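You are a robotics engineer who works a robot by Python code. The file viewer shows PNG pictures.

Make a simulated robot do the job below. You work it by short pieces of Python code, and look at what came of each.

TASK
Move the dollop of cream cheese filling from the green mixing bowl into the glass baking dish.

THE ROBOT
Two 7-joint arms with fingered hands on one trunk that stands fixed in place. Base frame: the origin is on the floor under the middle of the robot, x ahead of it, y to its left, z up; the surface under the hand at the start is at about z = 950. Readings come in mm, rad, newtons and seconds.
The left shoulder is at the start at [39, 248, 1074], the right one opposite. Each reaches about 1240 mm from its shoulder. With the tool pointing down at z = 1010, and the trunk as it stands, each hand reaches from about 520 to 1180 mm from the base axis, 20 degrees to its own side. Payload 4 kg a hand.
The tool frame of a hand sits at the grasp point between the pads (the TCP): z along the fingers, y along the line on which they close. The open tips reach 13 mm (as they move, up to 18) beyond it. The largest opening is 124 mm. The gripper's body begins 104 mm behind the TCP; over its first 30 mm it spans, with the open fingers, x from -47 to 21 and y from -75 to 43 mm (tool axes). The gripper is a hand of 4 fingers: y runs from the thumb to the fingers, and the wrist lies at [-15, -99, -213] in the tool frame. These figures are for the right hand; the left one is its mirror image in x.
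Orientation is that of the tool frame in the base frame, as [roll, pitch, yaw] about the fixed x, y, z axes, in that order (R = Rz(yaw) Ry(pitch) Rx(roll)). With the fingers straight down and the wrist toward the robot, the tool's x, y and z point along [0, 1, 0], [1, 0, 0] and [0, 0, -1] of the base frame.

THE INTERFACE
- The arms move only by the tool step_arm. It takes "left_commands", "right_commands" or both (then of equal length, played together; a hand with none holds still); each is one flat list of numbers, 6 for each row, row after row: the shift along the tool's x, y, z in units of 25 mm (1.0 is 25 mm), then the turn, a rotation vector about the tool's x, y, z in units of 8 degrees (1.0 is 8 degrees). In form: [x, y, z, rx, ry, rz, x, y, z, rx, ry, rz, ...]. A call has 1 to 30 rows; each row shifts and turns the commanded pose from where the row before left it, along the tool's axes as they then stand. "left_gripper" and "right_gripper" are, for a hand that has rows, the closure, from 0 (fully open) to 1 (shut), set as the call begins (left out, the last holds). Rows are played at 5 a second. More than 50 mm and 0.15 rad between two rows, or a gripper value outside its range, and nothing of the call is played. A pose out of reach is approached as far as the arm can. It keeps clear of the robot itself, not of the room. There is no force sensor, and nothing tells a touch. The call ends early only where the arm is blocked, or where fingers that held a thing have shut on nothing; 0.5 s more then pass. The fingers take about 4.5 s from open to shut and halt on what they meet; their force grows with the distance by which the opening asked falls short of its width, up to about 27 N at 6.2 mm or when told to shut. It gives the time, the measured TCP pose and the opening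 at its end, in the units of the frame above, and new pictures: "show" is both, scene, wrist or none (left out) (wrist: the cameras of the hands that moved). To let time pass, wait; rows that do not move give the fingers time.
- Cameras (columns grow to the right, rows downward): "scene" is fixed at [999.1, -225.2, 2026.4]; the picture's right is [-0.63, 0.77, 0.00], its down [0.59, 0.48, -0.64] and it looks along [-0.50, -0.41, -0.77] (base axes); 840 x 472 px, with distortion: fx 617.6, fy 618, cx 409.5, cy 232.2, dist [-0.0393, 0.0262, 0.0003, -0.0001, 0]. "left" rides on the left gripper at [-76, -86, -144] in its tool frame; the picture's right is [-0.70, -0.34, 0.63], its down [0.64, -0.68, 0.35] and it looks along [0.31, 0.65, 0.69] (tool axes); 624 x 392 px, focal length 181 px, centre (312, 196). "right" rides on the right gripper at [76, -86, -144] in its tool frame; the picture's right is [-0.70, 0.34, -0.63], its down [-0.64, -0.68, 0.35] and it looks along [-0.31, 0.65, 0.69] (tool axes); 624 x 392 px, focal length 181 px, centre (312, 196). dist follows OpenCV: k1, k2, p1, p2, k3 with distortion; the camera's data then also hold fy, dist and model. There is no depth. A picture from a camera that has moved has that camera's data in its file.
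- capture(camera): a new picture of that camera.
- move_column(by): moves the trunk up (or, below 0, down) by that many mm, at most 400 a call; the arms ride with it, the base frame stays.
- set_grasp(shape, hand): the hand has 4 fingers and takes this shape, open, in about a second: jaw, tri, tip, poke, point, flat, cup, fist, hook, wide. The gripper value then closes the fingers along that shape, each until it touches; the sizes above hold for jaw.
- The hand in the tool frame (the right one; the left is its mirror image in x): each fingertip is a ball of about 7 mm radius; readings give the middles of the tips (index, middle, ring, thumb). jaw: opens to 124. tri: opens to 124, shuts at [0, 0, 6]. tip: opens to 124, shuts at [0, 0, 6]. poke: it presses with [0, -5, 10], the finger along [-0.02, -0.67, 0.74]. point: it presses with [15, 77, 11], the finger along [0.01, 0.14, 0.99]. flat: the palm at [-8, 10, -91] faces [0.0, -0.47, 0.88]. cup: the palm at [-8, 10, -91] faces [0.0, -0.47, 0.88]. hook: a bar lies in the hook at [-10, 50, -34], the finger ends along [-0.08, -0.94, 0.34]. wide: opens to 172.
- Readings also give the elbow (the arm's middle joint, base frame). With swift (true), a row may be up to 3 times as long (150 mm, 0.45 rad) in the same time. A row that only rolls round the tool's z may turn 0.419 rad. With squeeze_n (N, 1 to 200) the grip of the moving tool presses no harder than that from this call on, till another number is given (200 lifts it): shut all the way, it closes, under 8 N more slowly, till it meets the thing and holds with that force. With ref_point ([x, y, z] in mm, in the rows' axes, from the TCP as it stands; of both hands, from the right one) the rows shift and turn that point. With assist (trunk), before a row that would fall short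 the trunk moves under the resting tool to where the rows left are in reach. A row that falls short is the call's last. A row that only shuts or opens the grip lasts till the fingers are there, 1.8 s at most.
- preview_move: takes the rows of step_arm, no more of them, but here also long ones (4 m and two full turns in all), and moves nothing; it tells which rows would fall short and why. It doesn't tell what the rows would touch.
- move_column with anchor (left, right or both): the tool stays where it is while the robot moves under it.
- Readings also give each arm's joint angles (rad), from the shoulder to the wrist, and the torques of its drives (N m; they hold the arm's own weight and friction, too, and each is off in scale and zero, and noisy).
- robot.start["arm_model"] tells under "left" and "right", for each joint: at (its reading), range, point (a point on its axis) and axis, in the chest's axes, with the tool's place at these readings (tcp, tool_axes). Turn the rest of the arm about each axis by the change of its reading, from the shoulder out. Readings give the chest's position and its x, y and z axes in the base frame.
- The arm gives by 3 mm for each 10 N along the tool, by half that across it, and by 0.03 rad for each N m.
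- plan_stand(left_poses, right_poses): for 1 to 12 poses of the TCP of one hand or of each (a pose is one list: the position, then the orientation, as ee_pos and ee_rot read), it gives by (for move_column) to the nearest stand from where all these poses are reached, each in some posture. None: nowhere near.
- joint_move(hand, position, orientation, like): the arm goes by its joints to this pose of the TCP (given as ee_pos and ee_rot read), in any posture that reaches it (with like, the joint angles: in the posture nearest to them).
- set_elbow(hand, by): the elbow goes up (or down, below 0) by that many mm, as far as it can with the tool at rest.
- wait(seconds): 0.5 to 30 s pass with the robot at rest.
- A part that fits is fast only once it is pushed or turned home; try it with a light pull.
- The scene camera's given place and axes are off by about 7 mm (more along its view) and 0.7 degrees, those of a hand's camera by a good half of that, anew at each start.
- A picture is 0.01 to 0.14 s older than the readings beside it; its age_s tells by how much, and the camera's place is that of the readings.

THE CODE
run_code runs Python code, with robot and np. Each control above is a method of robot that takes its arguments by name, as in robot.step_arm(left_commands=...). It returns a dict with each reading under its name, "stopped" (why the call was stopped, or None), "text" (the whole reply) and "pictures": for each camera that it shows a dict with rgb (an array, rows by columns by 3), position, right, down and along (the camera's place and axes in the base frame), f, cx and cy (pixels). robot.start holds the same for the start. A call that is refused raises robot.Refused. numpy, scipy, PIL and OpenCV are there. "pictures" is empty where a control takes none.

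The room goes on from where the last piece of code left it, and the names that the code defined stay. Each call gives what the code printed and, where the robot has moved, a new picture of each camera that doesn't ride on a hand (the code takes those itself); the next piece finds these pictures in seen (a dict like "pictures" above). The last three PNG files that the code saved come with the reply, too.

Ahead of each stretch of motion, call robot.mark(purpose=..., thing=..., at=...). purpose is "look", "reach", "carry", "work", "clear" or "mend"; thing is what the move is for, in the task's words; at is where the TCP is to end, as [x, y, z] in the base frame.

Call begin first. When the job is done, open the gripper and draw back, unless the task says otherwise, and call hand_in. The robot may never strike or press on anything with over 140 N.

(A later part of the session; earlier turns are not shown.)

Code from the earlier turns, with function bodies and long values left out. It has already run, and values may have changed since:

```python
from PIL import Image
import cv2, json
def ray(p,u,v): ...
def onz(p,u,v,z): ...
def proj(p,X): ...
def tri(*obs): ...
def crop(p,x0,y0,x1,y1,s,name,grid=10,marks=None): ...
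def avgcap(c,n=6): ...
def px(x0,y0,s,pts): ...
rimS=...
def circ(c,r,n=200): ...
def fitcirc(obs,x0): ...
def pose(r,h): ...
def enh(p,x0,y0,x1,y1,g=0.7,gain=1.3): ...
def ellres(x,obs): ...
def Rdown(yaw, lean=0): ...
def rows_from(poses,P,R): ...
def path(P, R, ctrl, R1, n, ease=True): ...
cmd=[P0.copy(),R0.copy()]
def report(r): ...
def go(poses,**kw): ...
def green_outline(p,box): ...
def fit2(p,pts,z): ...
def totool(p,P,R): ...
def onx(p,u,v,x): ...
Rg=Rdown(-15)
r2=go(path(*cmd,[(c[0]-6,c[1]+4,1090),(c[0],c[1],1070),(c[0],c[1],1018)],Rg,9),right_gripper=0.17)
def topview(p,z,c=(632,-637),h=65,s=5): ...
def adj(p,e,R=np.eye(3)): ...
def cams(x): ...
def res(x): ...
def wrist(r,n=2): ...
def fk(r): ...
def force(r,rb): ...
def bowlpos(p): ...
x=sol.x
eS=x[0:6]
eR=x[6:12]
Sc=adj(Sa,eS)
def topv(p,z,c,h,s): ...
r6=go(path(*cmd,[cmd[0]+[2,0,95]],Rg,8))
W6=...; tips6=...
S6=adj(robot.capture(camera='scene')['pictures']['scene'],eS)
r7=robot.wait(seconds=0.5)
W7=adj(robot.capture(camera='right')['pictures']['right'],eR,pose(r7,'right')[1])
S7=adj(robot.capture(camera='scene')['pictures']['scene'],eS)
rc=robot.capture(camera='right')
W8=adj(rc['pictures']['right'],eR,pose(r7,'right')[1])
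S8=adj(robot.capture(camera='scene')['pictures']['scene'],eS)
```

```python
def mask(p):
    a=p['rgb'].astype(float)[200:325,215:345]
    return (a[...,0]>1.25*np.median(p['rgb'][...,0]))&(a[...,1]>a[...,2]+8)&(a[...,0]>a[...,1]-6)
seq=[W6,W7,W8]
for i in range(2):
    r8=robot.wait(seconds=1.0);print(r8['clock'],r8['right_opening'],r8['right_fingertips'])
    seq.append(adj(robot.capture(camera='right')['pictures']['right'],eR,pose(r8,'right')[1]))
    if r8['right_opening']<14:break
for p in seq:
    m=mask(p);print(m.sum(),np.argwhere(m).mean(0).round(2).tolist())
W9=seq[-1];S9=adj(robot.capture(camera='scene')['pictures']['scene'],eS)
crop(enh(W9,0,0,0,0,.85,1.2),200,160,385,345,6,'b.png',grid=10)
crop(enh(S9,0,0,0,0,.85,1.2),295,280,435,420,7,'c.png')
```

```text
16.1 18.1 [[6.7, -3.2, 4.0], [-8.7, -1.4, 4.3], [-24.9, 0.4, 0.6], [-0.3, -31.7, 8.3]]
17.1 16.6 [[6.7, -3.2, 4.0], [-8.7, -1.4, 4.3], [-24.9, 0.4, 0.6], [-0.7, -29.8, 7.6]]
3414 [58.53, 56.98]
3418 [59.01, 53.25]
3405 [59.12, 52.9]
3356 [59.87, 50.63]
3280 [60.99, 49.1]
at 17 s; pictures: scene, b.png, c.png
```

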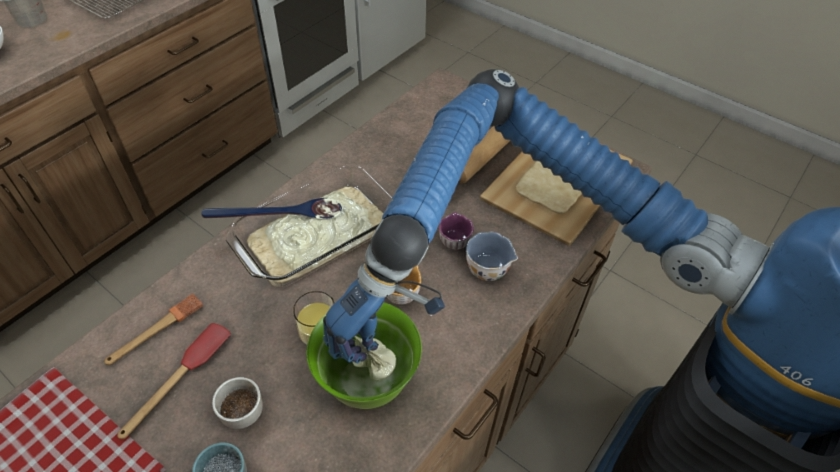

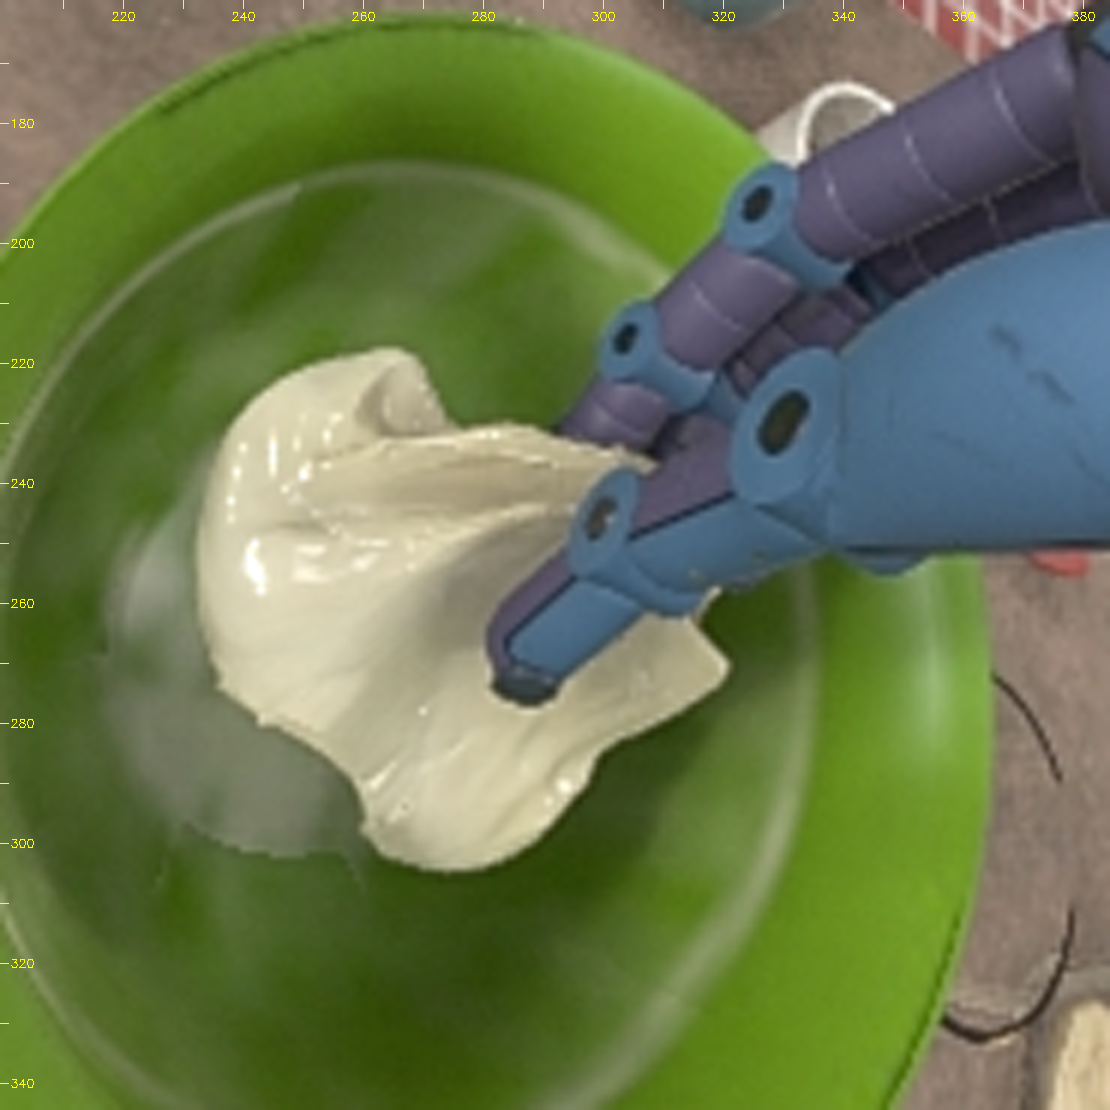

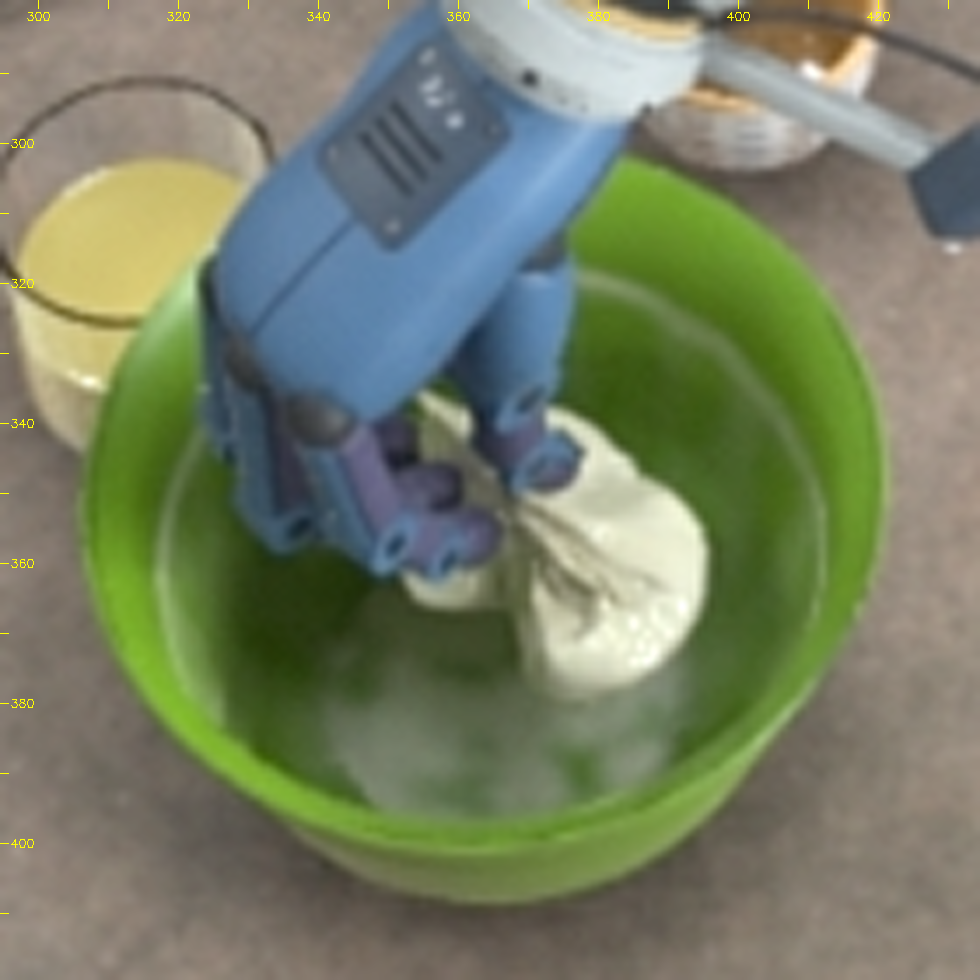

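```python
off=pose(r8,'right')[0]-cmd[0]
robot.mark(purpose='mend',thing='dollop of cream cheese filling',at=[618,-627,992])
r9=go(path(*cmd,[np.array([631,-632,1000])-off],Rg,5))
r10=go(path(*cmd,[np.array([618,-627,992])-off],Rg,12),right_gripper=0.25)
def look(r):
    P,R=pose(r,'right');W=adj(robot.capture(camera='right')['pictures']['right'],eR,R);Sx=adj(robot.capture(camera='scene')['pictures']['scene'],eS)
    return W,Sx,np.array(r['right_fingertips'])@R.T+P
W10,S10,tips10=look(r10);print(tips10,bowlpos(S10)-bowlpos(Sc),force(r10,r2))
crop(enh(r9['pictures']['right'],0,0,0,0,.85,1.2),200,160,385,345,5,'a.png',grid=10)
crop(enh(W10,0,0,0,0,.85,1.2),200,160,385,345,6,'b.png',grid=10)
crop(enh(S10,0,0,0,0,.85,1.2),295,280,435,420,7,'c.png')
```

```text
stopped None
clock 18.6
right_ee_pos [631.9, -633.1, 999.7]
right_ee_rot [-3.139, 0.002, 1.313]
right_opening 16.7
right_fingertips [[6.7, -3.2, 4.0], [-8.7, -1.9, 2.9], [-24.9, 0.4, 0.6], [-0.3, -31.0, 7.6]]
right_joint angles [0.216, 1.761, 0.073, 1.934, 1.395, -1.127, 0.707]
right_joint torques [17.55, 41.53, 13.44, -3.92, -0.18, -0.27, 0.6]
right_elbow [68.9, -758.8, 1177.6]
err [-0.8  2.   2.5]
stopped None
clock 22.1
right_ee_pos [618.2, -626.9, 992.3]
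right_ee_rot [-3.139, 0.002, 1.313]
right_opening 92.8
right_fingertips [[7.5, 54.1, 4.9], [-8.5, 54.2, 5.1], [-24.8, 53.7, 0.6], [-0.6, -54.4, 3.9]]
right_joint angles [0.342, 1.726, -0.031, 1.972, 1.367, -1.161, 0.717]
right_joint torques [17.05, 41.31, 13.45, -2.57, -0.27, -0.04, 0.66]
right_elbow [61.2, -760.9, 1158.2]
err [-1.5  3.2  3.1]
[[ 672.4 -633.4  987.2]
 [ 668.4 -648.9  987.1]
 [ 663.8 -664.6  991.6]
 [ 565.4 -613.6  988.5]] [-4.3 -0.3 -0.3] (array([ 0.5, -0.3,  1.3]), array([-0.1,  0.4, -0.1,  2.2, -0.2, -0. ,  0.1]))
at 22 s; pictures: scene, a.png, b.png, c.png
```

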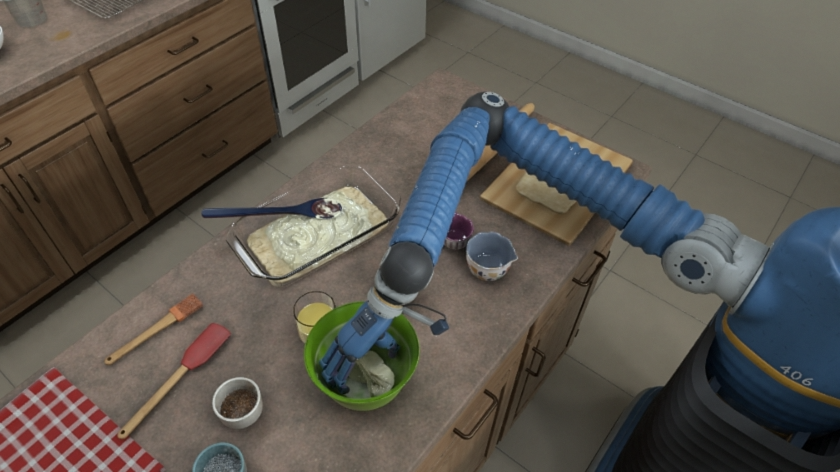

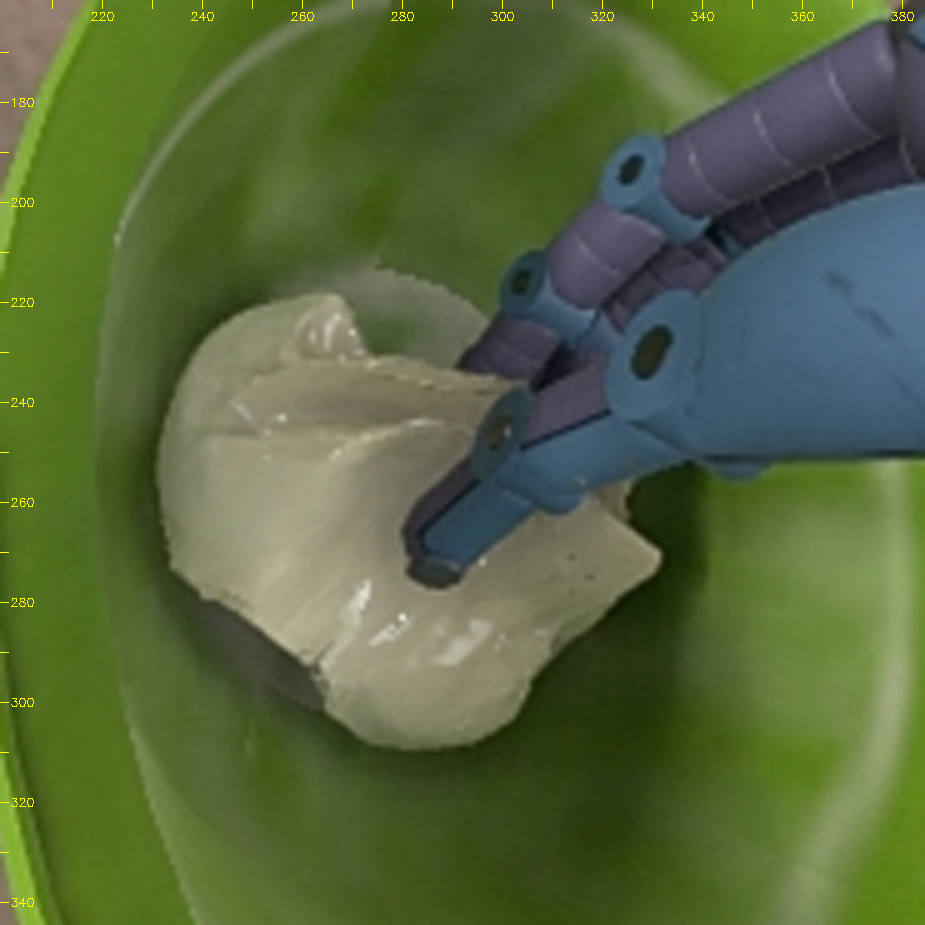

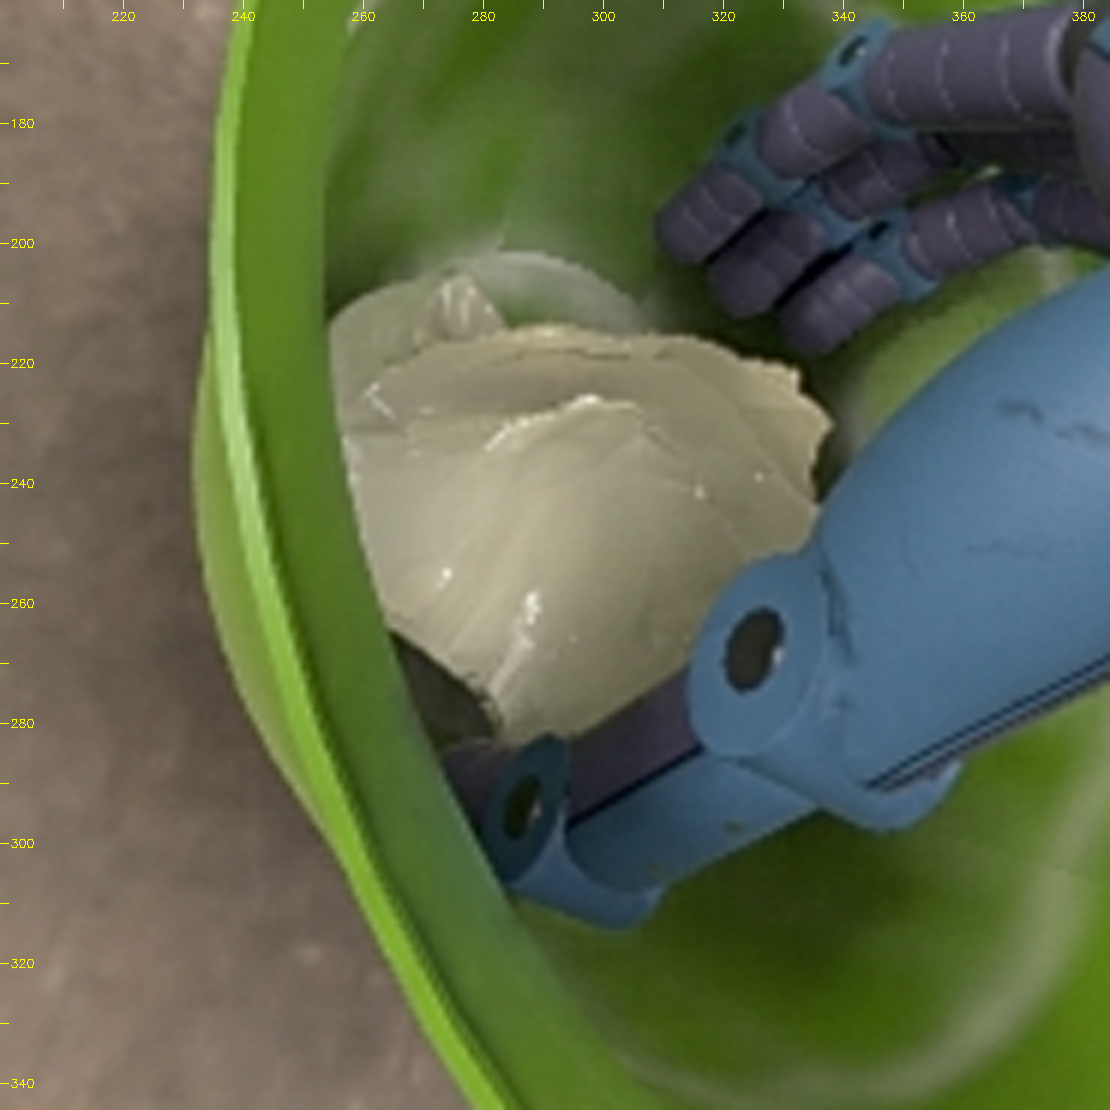

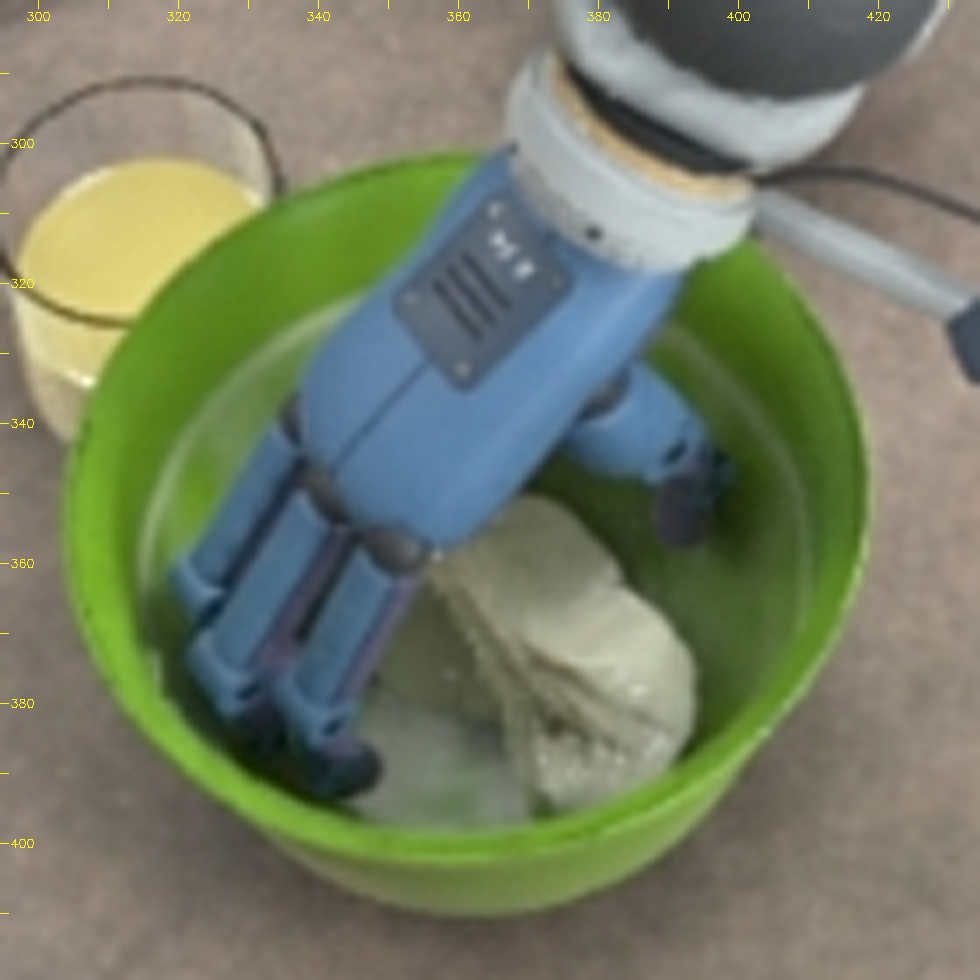

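```python
S10=adj(avgcap('scene',3),eS);W10=adj(avgcap('right',2),eR,pose(r10,'right')[1]);P10,R10=pose(r10,'right')
bc=(bowlpos(S10)-bowlpos(Sc))[:2]+x[36:38];print(bc)
def tv(p,z,tips,c=(622,-630),h=80,s=4):
    im=topv(enh(p,0,0,0,0,.8,1.3),z,c,h,s)
    f=lambda q:(int((q[0]-c[0]+h)*s),int((c[1]+h-q[1])*s))
    cv2.circle(im,f(bc),49*s,(0,255,255),1)
    for q in tips:cv2.circle(im,f(q),7*s,(255,0,255),1)
    return im
Image.fromarray(np.vstack([np.hstack([tv(S10,z,tips10),tv(W10,z,tips10)]) for z in (958,972)])).save('c.png')
for z in (955,958,961,964):
    print(z,[round(float(np.linalg.norm(onz(W10,u,v,z)[:2]-bc)),1) for u,v in px(200,160,6,[(500,250),(570,262),(630,305)])])
print('crease',tri((S10,383,363),(W10,282,277)),'knob',tri((S10,372,393),(W10,277,205)))
```

```text
0.8185499058380414
3.9163464263910694
[ 625.2 -632.9]
955 [48.1, 48.3, 46.7]
958 [47.1, 46.6, 44.4]
961 [46.3, 45.0, 42.2]
964 [45.5, 43.4, 40.0]
crease (array([ 582. , -625. ,  966.7]), [1.3, 1.3]) knob (array([ 645.8, -594.9,  978.1]), [0.2, 0.2])
at 22 s; pictures: c.png
```

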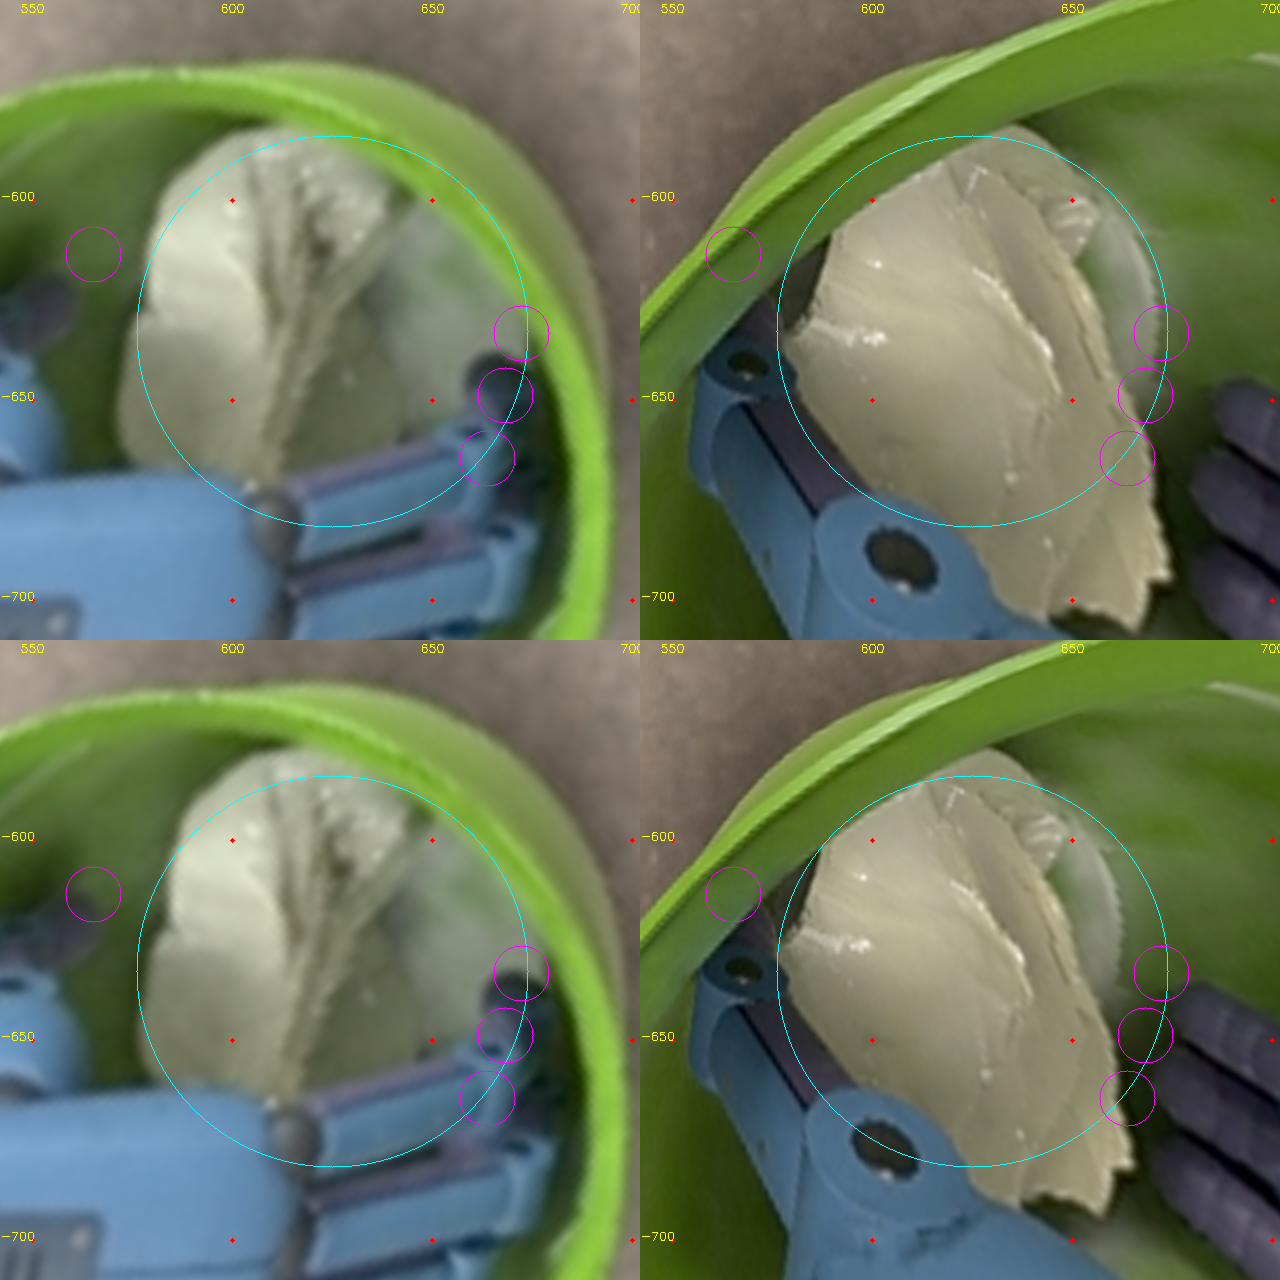

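```python
off=P10-cmd[0]
robot.mark(purpose='mend',thing='dollop of cream cheese filling',at=[616,-627,970])
r11=go(path(*cmd,[np.array([616,-627,970])-off],Rg,7),right_gripper=0.5)
W11,S11,tips11=look(r11);print(tips11,bowlpos(S11)-bowlpos(Sc),force(r11,r10))
crop(enh(W11,0,0,0,0,.85,1.2),200,160,385,345,6,'b.png',grid=10)
crop(enh(S11,0,0,0,0,.85,1.2),295,280,435,420,7,'c.png')
```

```text
stopped None
clock 24.1
right_ee_pos [616.0, -627.3, 969.8]
right_ee_rot [-3.136, 0.001, 1.313]
right_opening 60.8
right_fingertips [[7.7, 38.3, 5.1], [-8.8, 37.6, 5.1], [-24.7, 37.6, -0.1], [0.3, -38.4, 5.8]]
right_joint angles [0.394, 1.717, -0.119, 1.986, 1.34, -1.134, 0.731]
right_joint torques [16.37, 40.49, 12.55, -1.89, -0.08, -0.01, 0.62]
right_elbow [55.5, -763.8, 1149.3]
err [-1.5  2.9  2.9]
[[ 655.  -629.6  964.5]
 [ 650.1 -645.4  964.5]
 [ 646.1 -660.8  969.7]
 [ 578.9 -617.2  964.2]] [-8.4  1.5 -0.3] (array([-0.3, -0.7,  1.6]), array([ 0.2, -0. , -0.1,  0.2, -0. ,  0. , -0.1]))
at 24 s; pictures: scene, b.png, c.png
```

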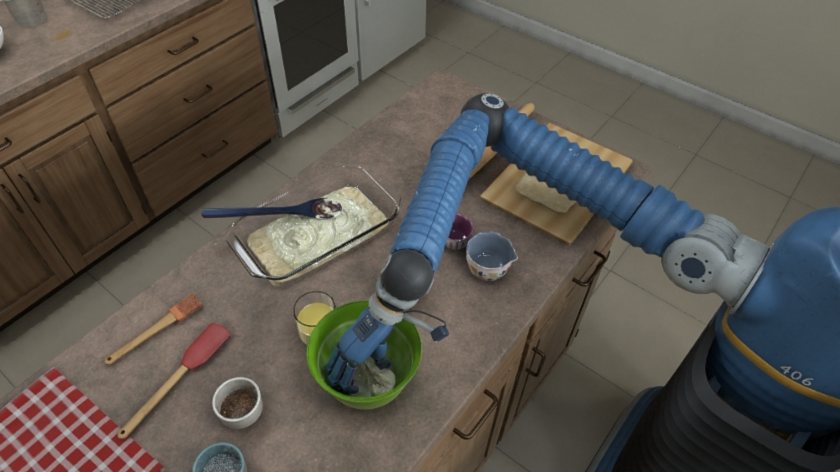

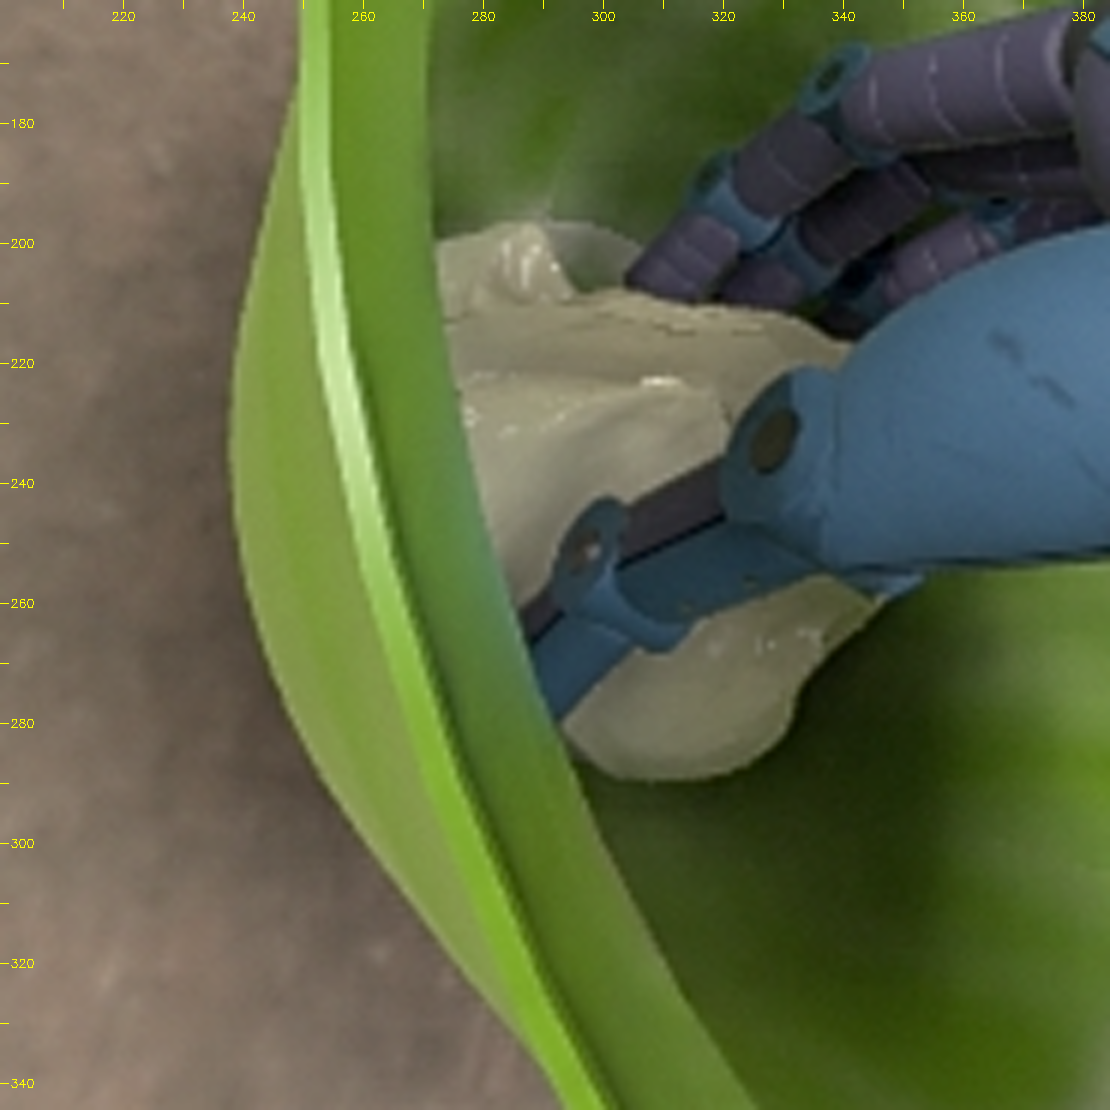

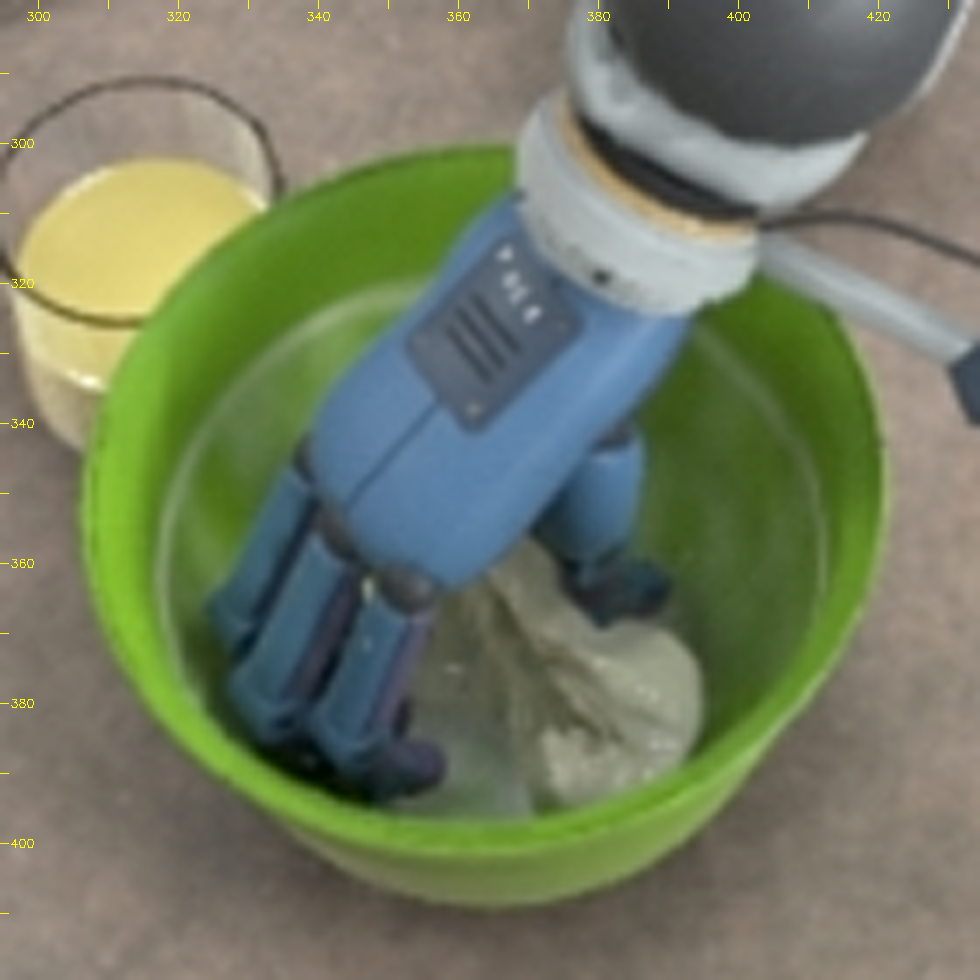

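```python
r12=go([(cmd[0],Rg)]*7,right_gripper=1.0,squeeze_n=8)
W12,S12,tips12=look(r12);print(tips12,bowlpos(S12)-bowlpos(Sc),force(r12,r10))
crop(enh(W12,0,0,0,0,.85,1.2),200,160,385,345,6,'b.png',grid=10)
crop(enh(S12,0,0,0,0,.85,1.2),295,280,435,420,7,'c.png')
```

```text
stopped None
clock 28.8
right_ee_pos [615.8, -627.5, 969.8]
right_ee_rot [-3.14, 0.0, 1.312]
right_opening 21.3
right_fingertips [[8.7, 1.2, 4.8], [-9.2, 2.4, 4.6], [-25.2, 3.1, 0.8], [1.4, -35.3, 6.8]]
right_joint angles [0.4, 1.719, -0.127, 1.986, 1.339, -1.131, 0.731]
right_joint torques [14.81, 39.21, 12.58, -3.64, -0.09, -0.21, 0.59]
right_elbow [54.6, -763.3, 1155.3]
err [-1.7  2.7  2.9]
[[ 619.2 -619.4  965. ]
 [ 615.8 -637.   965.2]
 [ 612.3 -652.7  969. ]
 [ 582.  -617.1  963.1]] [-20.4   3.6  -0.4] (array([-0.6,  0.1,  3. ]), array([-0.6, -1. ,  0.8, -1.2,  0.1, -0. , -0.1]))
at 29 s; pictures: scene, b.png, c.png
```

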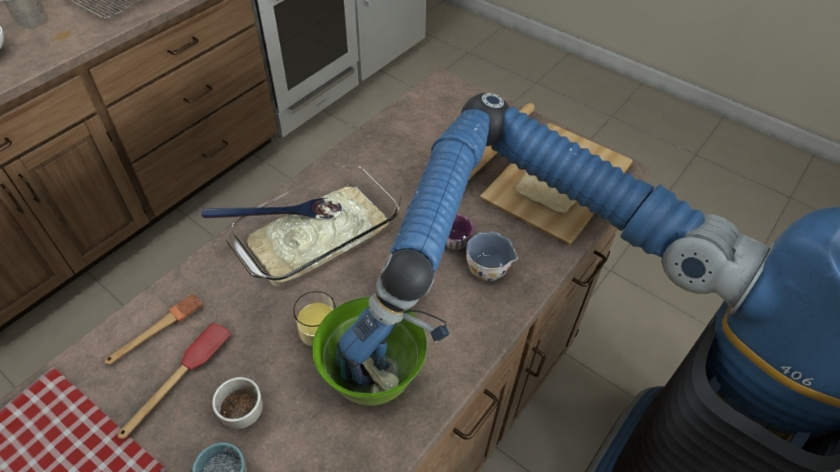

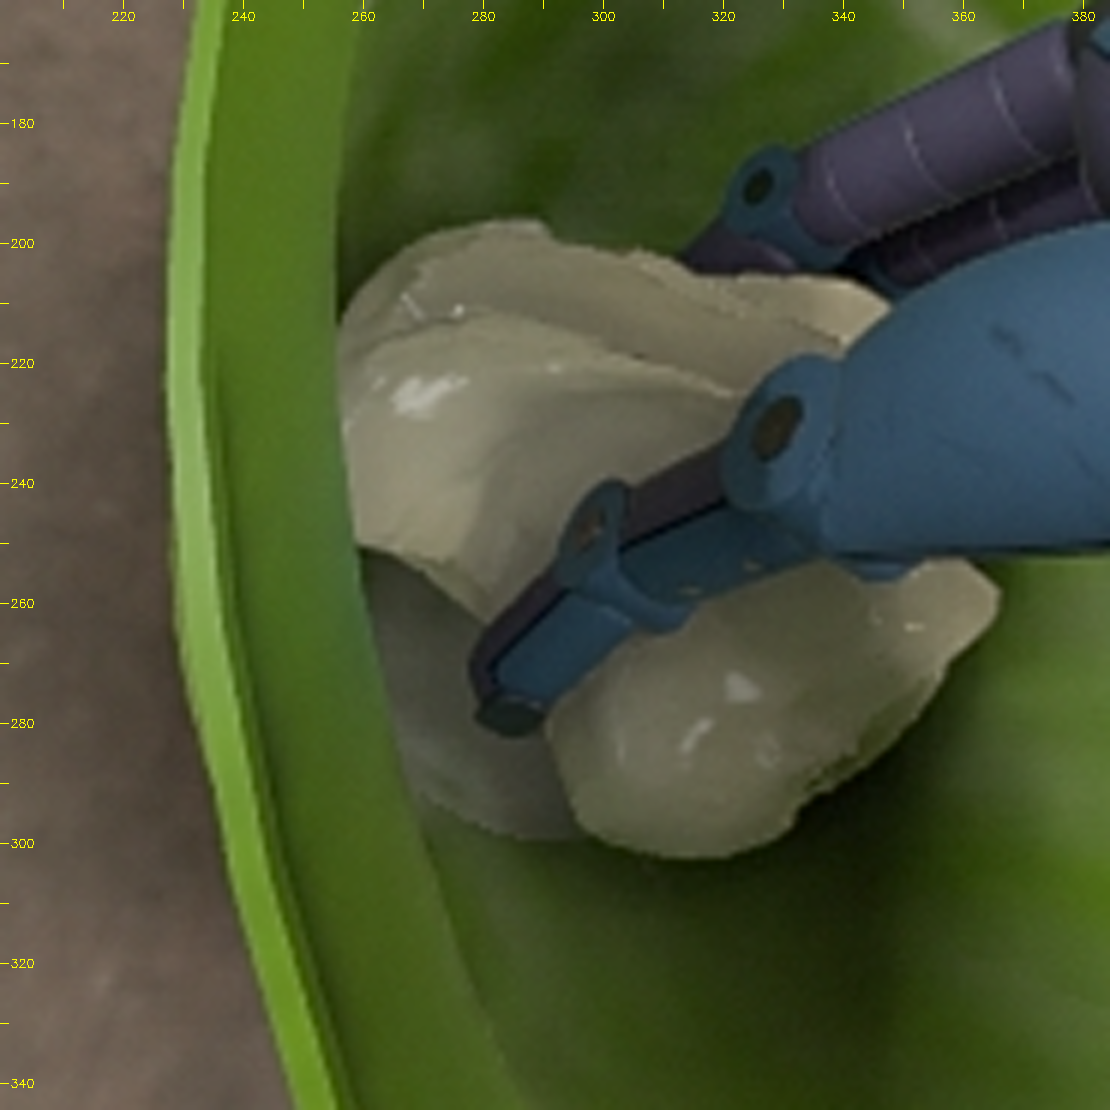

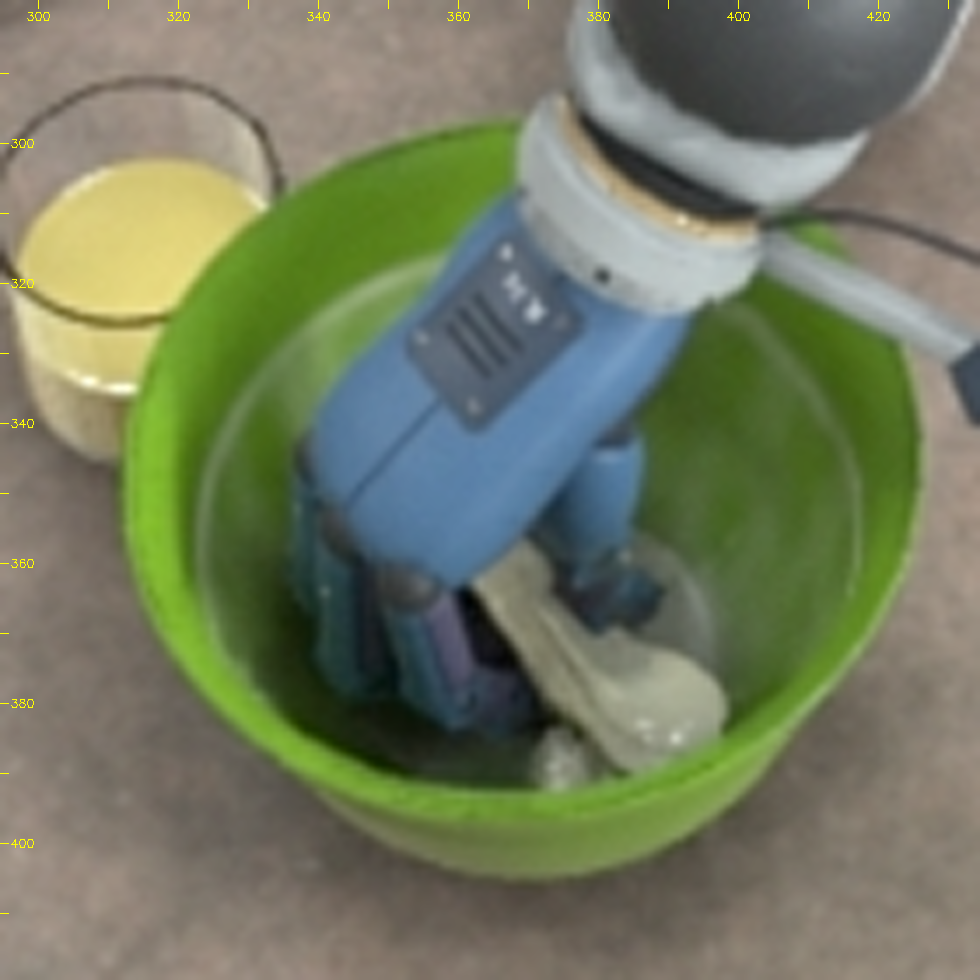

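```python
robot.mark(purpose='carry',thing='dollop of cream cheese filling',at=[492,-950,1000])
r13=go(path(*cmd,[cmd[0]+[0,0,70],cmd[0]+[0,-6,125]],Rg,7))
W13,S13,tips13=look(r13);print(bowlpos(S13)-bowlpos(Sc))
crop(enh(W13,0,0,0,0,.85,1.2),200,160,385,345,6,'b.png',grid=10)
crop(enh(S13,0,0,0,0,.85,1.2),295,280,435,420,7,'c.png')
```

```text
stopped None
clock 30.6
right_ee_pos [615.6, -633.9, 1094.6]
right_ee_rot [-3.141, 0.0, 1.312]
right_opening 16.8
right_fingertips [[7.9, 1.0, 6.1], [-9.4, 0.1, 5.7], [-24.9, 0.5, 1.4], [0.1, -31.0, 7.7]]
right_joint angles [0.272, 1.838, 0.145, 1.89, 1.534, -1.213, 0.646]
right_joint torques [18.31, 42.02, 13.57, -5.49, -0.39, 0.33, 0.58]
right_elbow [56.2, -747.8, 1220.0]
err [-1.9  2.3  2.7]
[-21.1   3.5  -0.1]
at 31 s; pictures: scene, b.png, c.png
```

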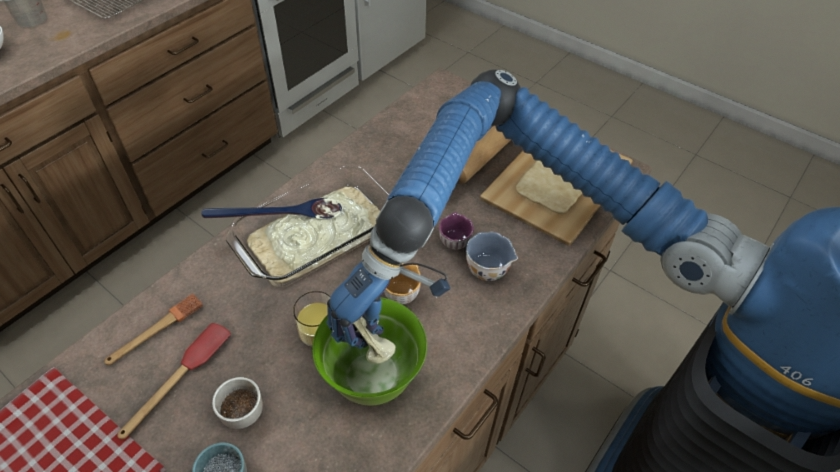

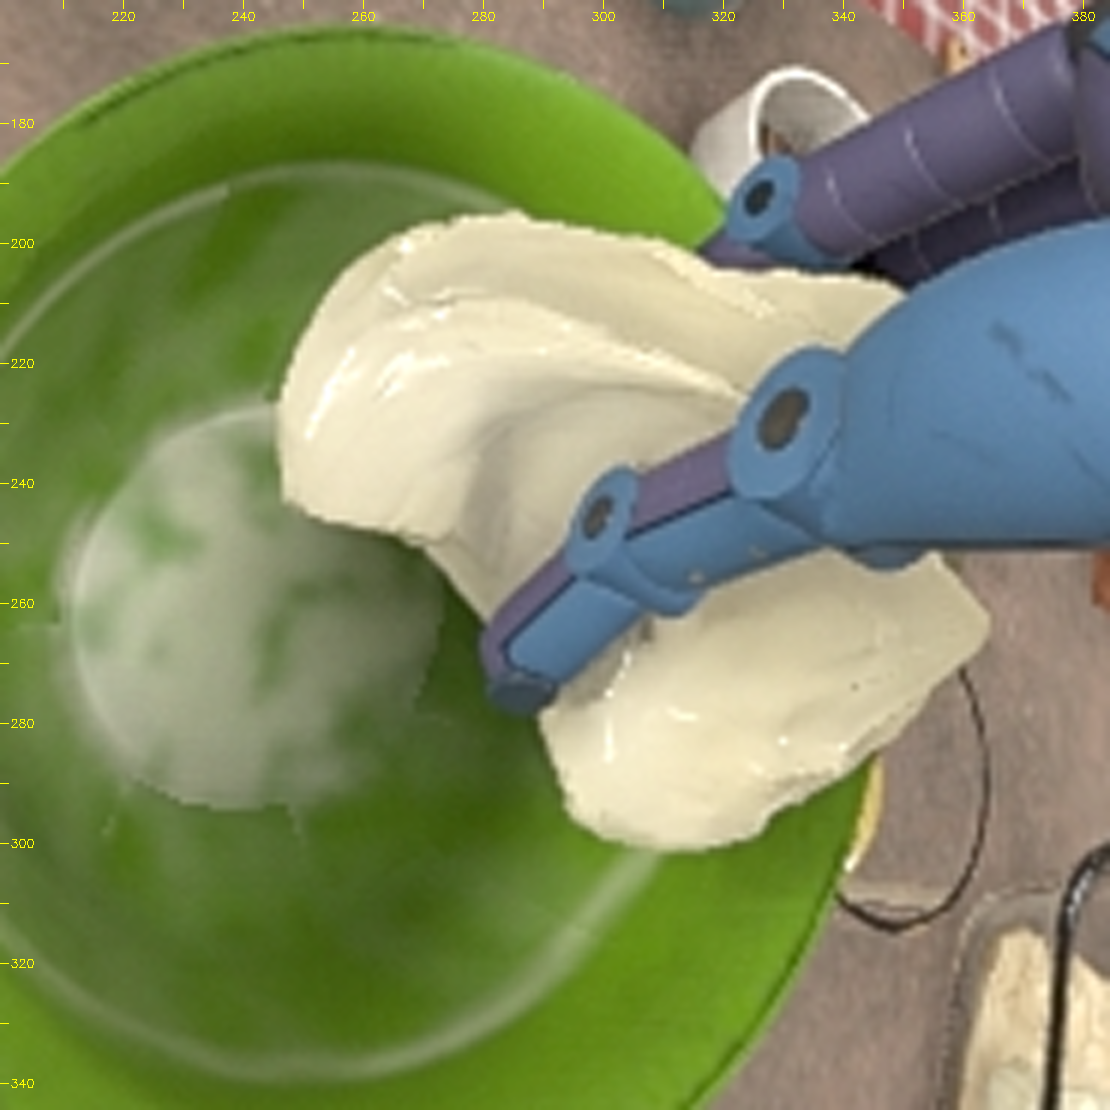

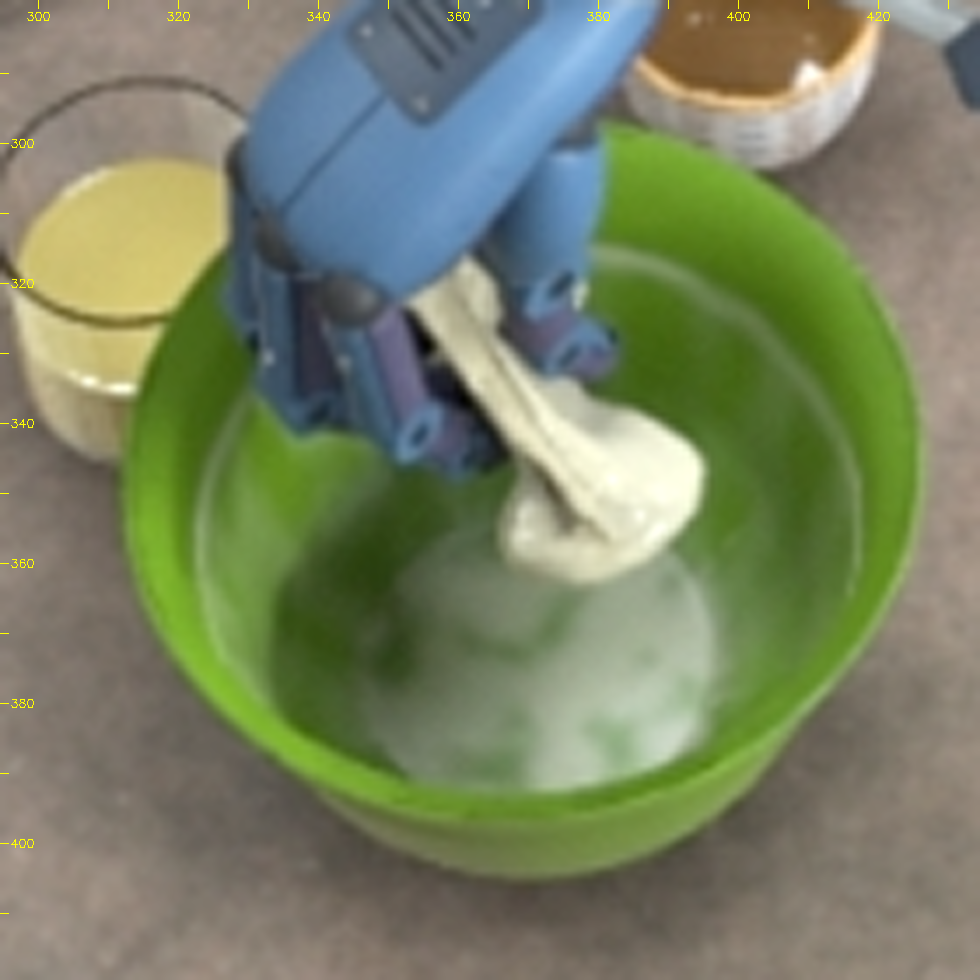

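```python
off=pose(r13,'right')[0]-cmd[0]
robot.mark(purpose='carry',thing='dollop of cream cheese filling',at=[505,-946,992])
pp=path(*cmd,[np.array(q)-off for q in [(605,-650,1165),(505,-946,1170),(505,-946,1012)]],Rg,15)
print(np.array([p for p,_ in pp]))
r14=go(pp)
W14,S14,tips14=look(r14)
crop(W14,150,100,450,392,4,'b.png',grid=10)
crop(S14,190,140,420,300,6,'c.png',marks=[(proj(S14,tips14),(255,0,0))])
```

```text
[[ 616.8 -637.5 1096.1]
 [ 613.6 -644.5 1106.9]
 [ 607.2 -660.9 1119.1]
 [ 597.9 -686.  1129.3]
 [ 586.3 -718.1 1136.1]
 [ 573.3 -755.  1138.8]
 [ 559.5 -794.7 1136.7]
 [ 545.7 -834.7 1129.3]
 [ 532.8 -872.3 1116. ]
 [ 521.8 -904.6 1096.6]
 [ 513.7 -928.2 1072.6]
 [ 509.2 -941.7 1047.7]
 [ 507.4 -947.  1027. ]
 [ 507.  -948.2 1013.8]
 [ 506.9 -948.3 1009.3]]
stopped None
clock 34.1
right_ee_pos [505.5, -946.0, 1011.9]
right_ee_rot [-3.141, 0.0, 1.312]
right_opening 15.5
right_fingertips [[8.3, 0.0, 5.1], [-8.9, 0.7, 5.8], [-24.9, 0.5, 1.4], [-1.2, -29.8, 6.3]]
right_joint angles [0.979, 1.883, -0.791, 1.484, 1.803, -1.011, -0.058]
right_joint torques [8.53, 35.86, 15.91, -4.61, 0.1, 0.3, 0.63]
right_elbow [-46.1, -751.0, 1184.0]
err [-1.4  2.3  2.6]
at 34 s; pictures: scene, b.png, c.png
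```

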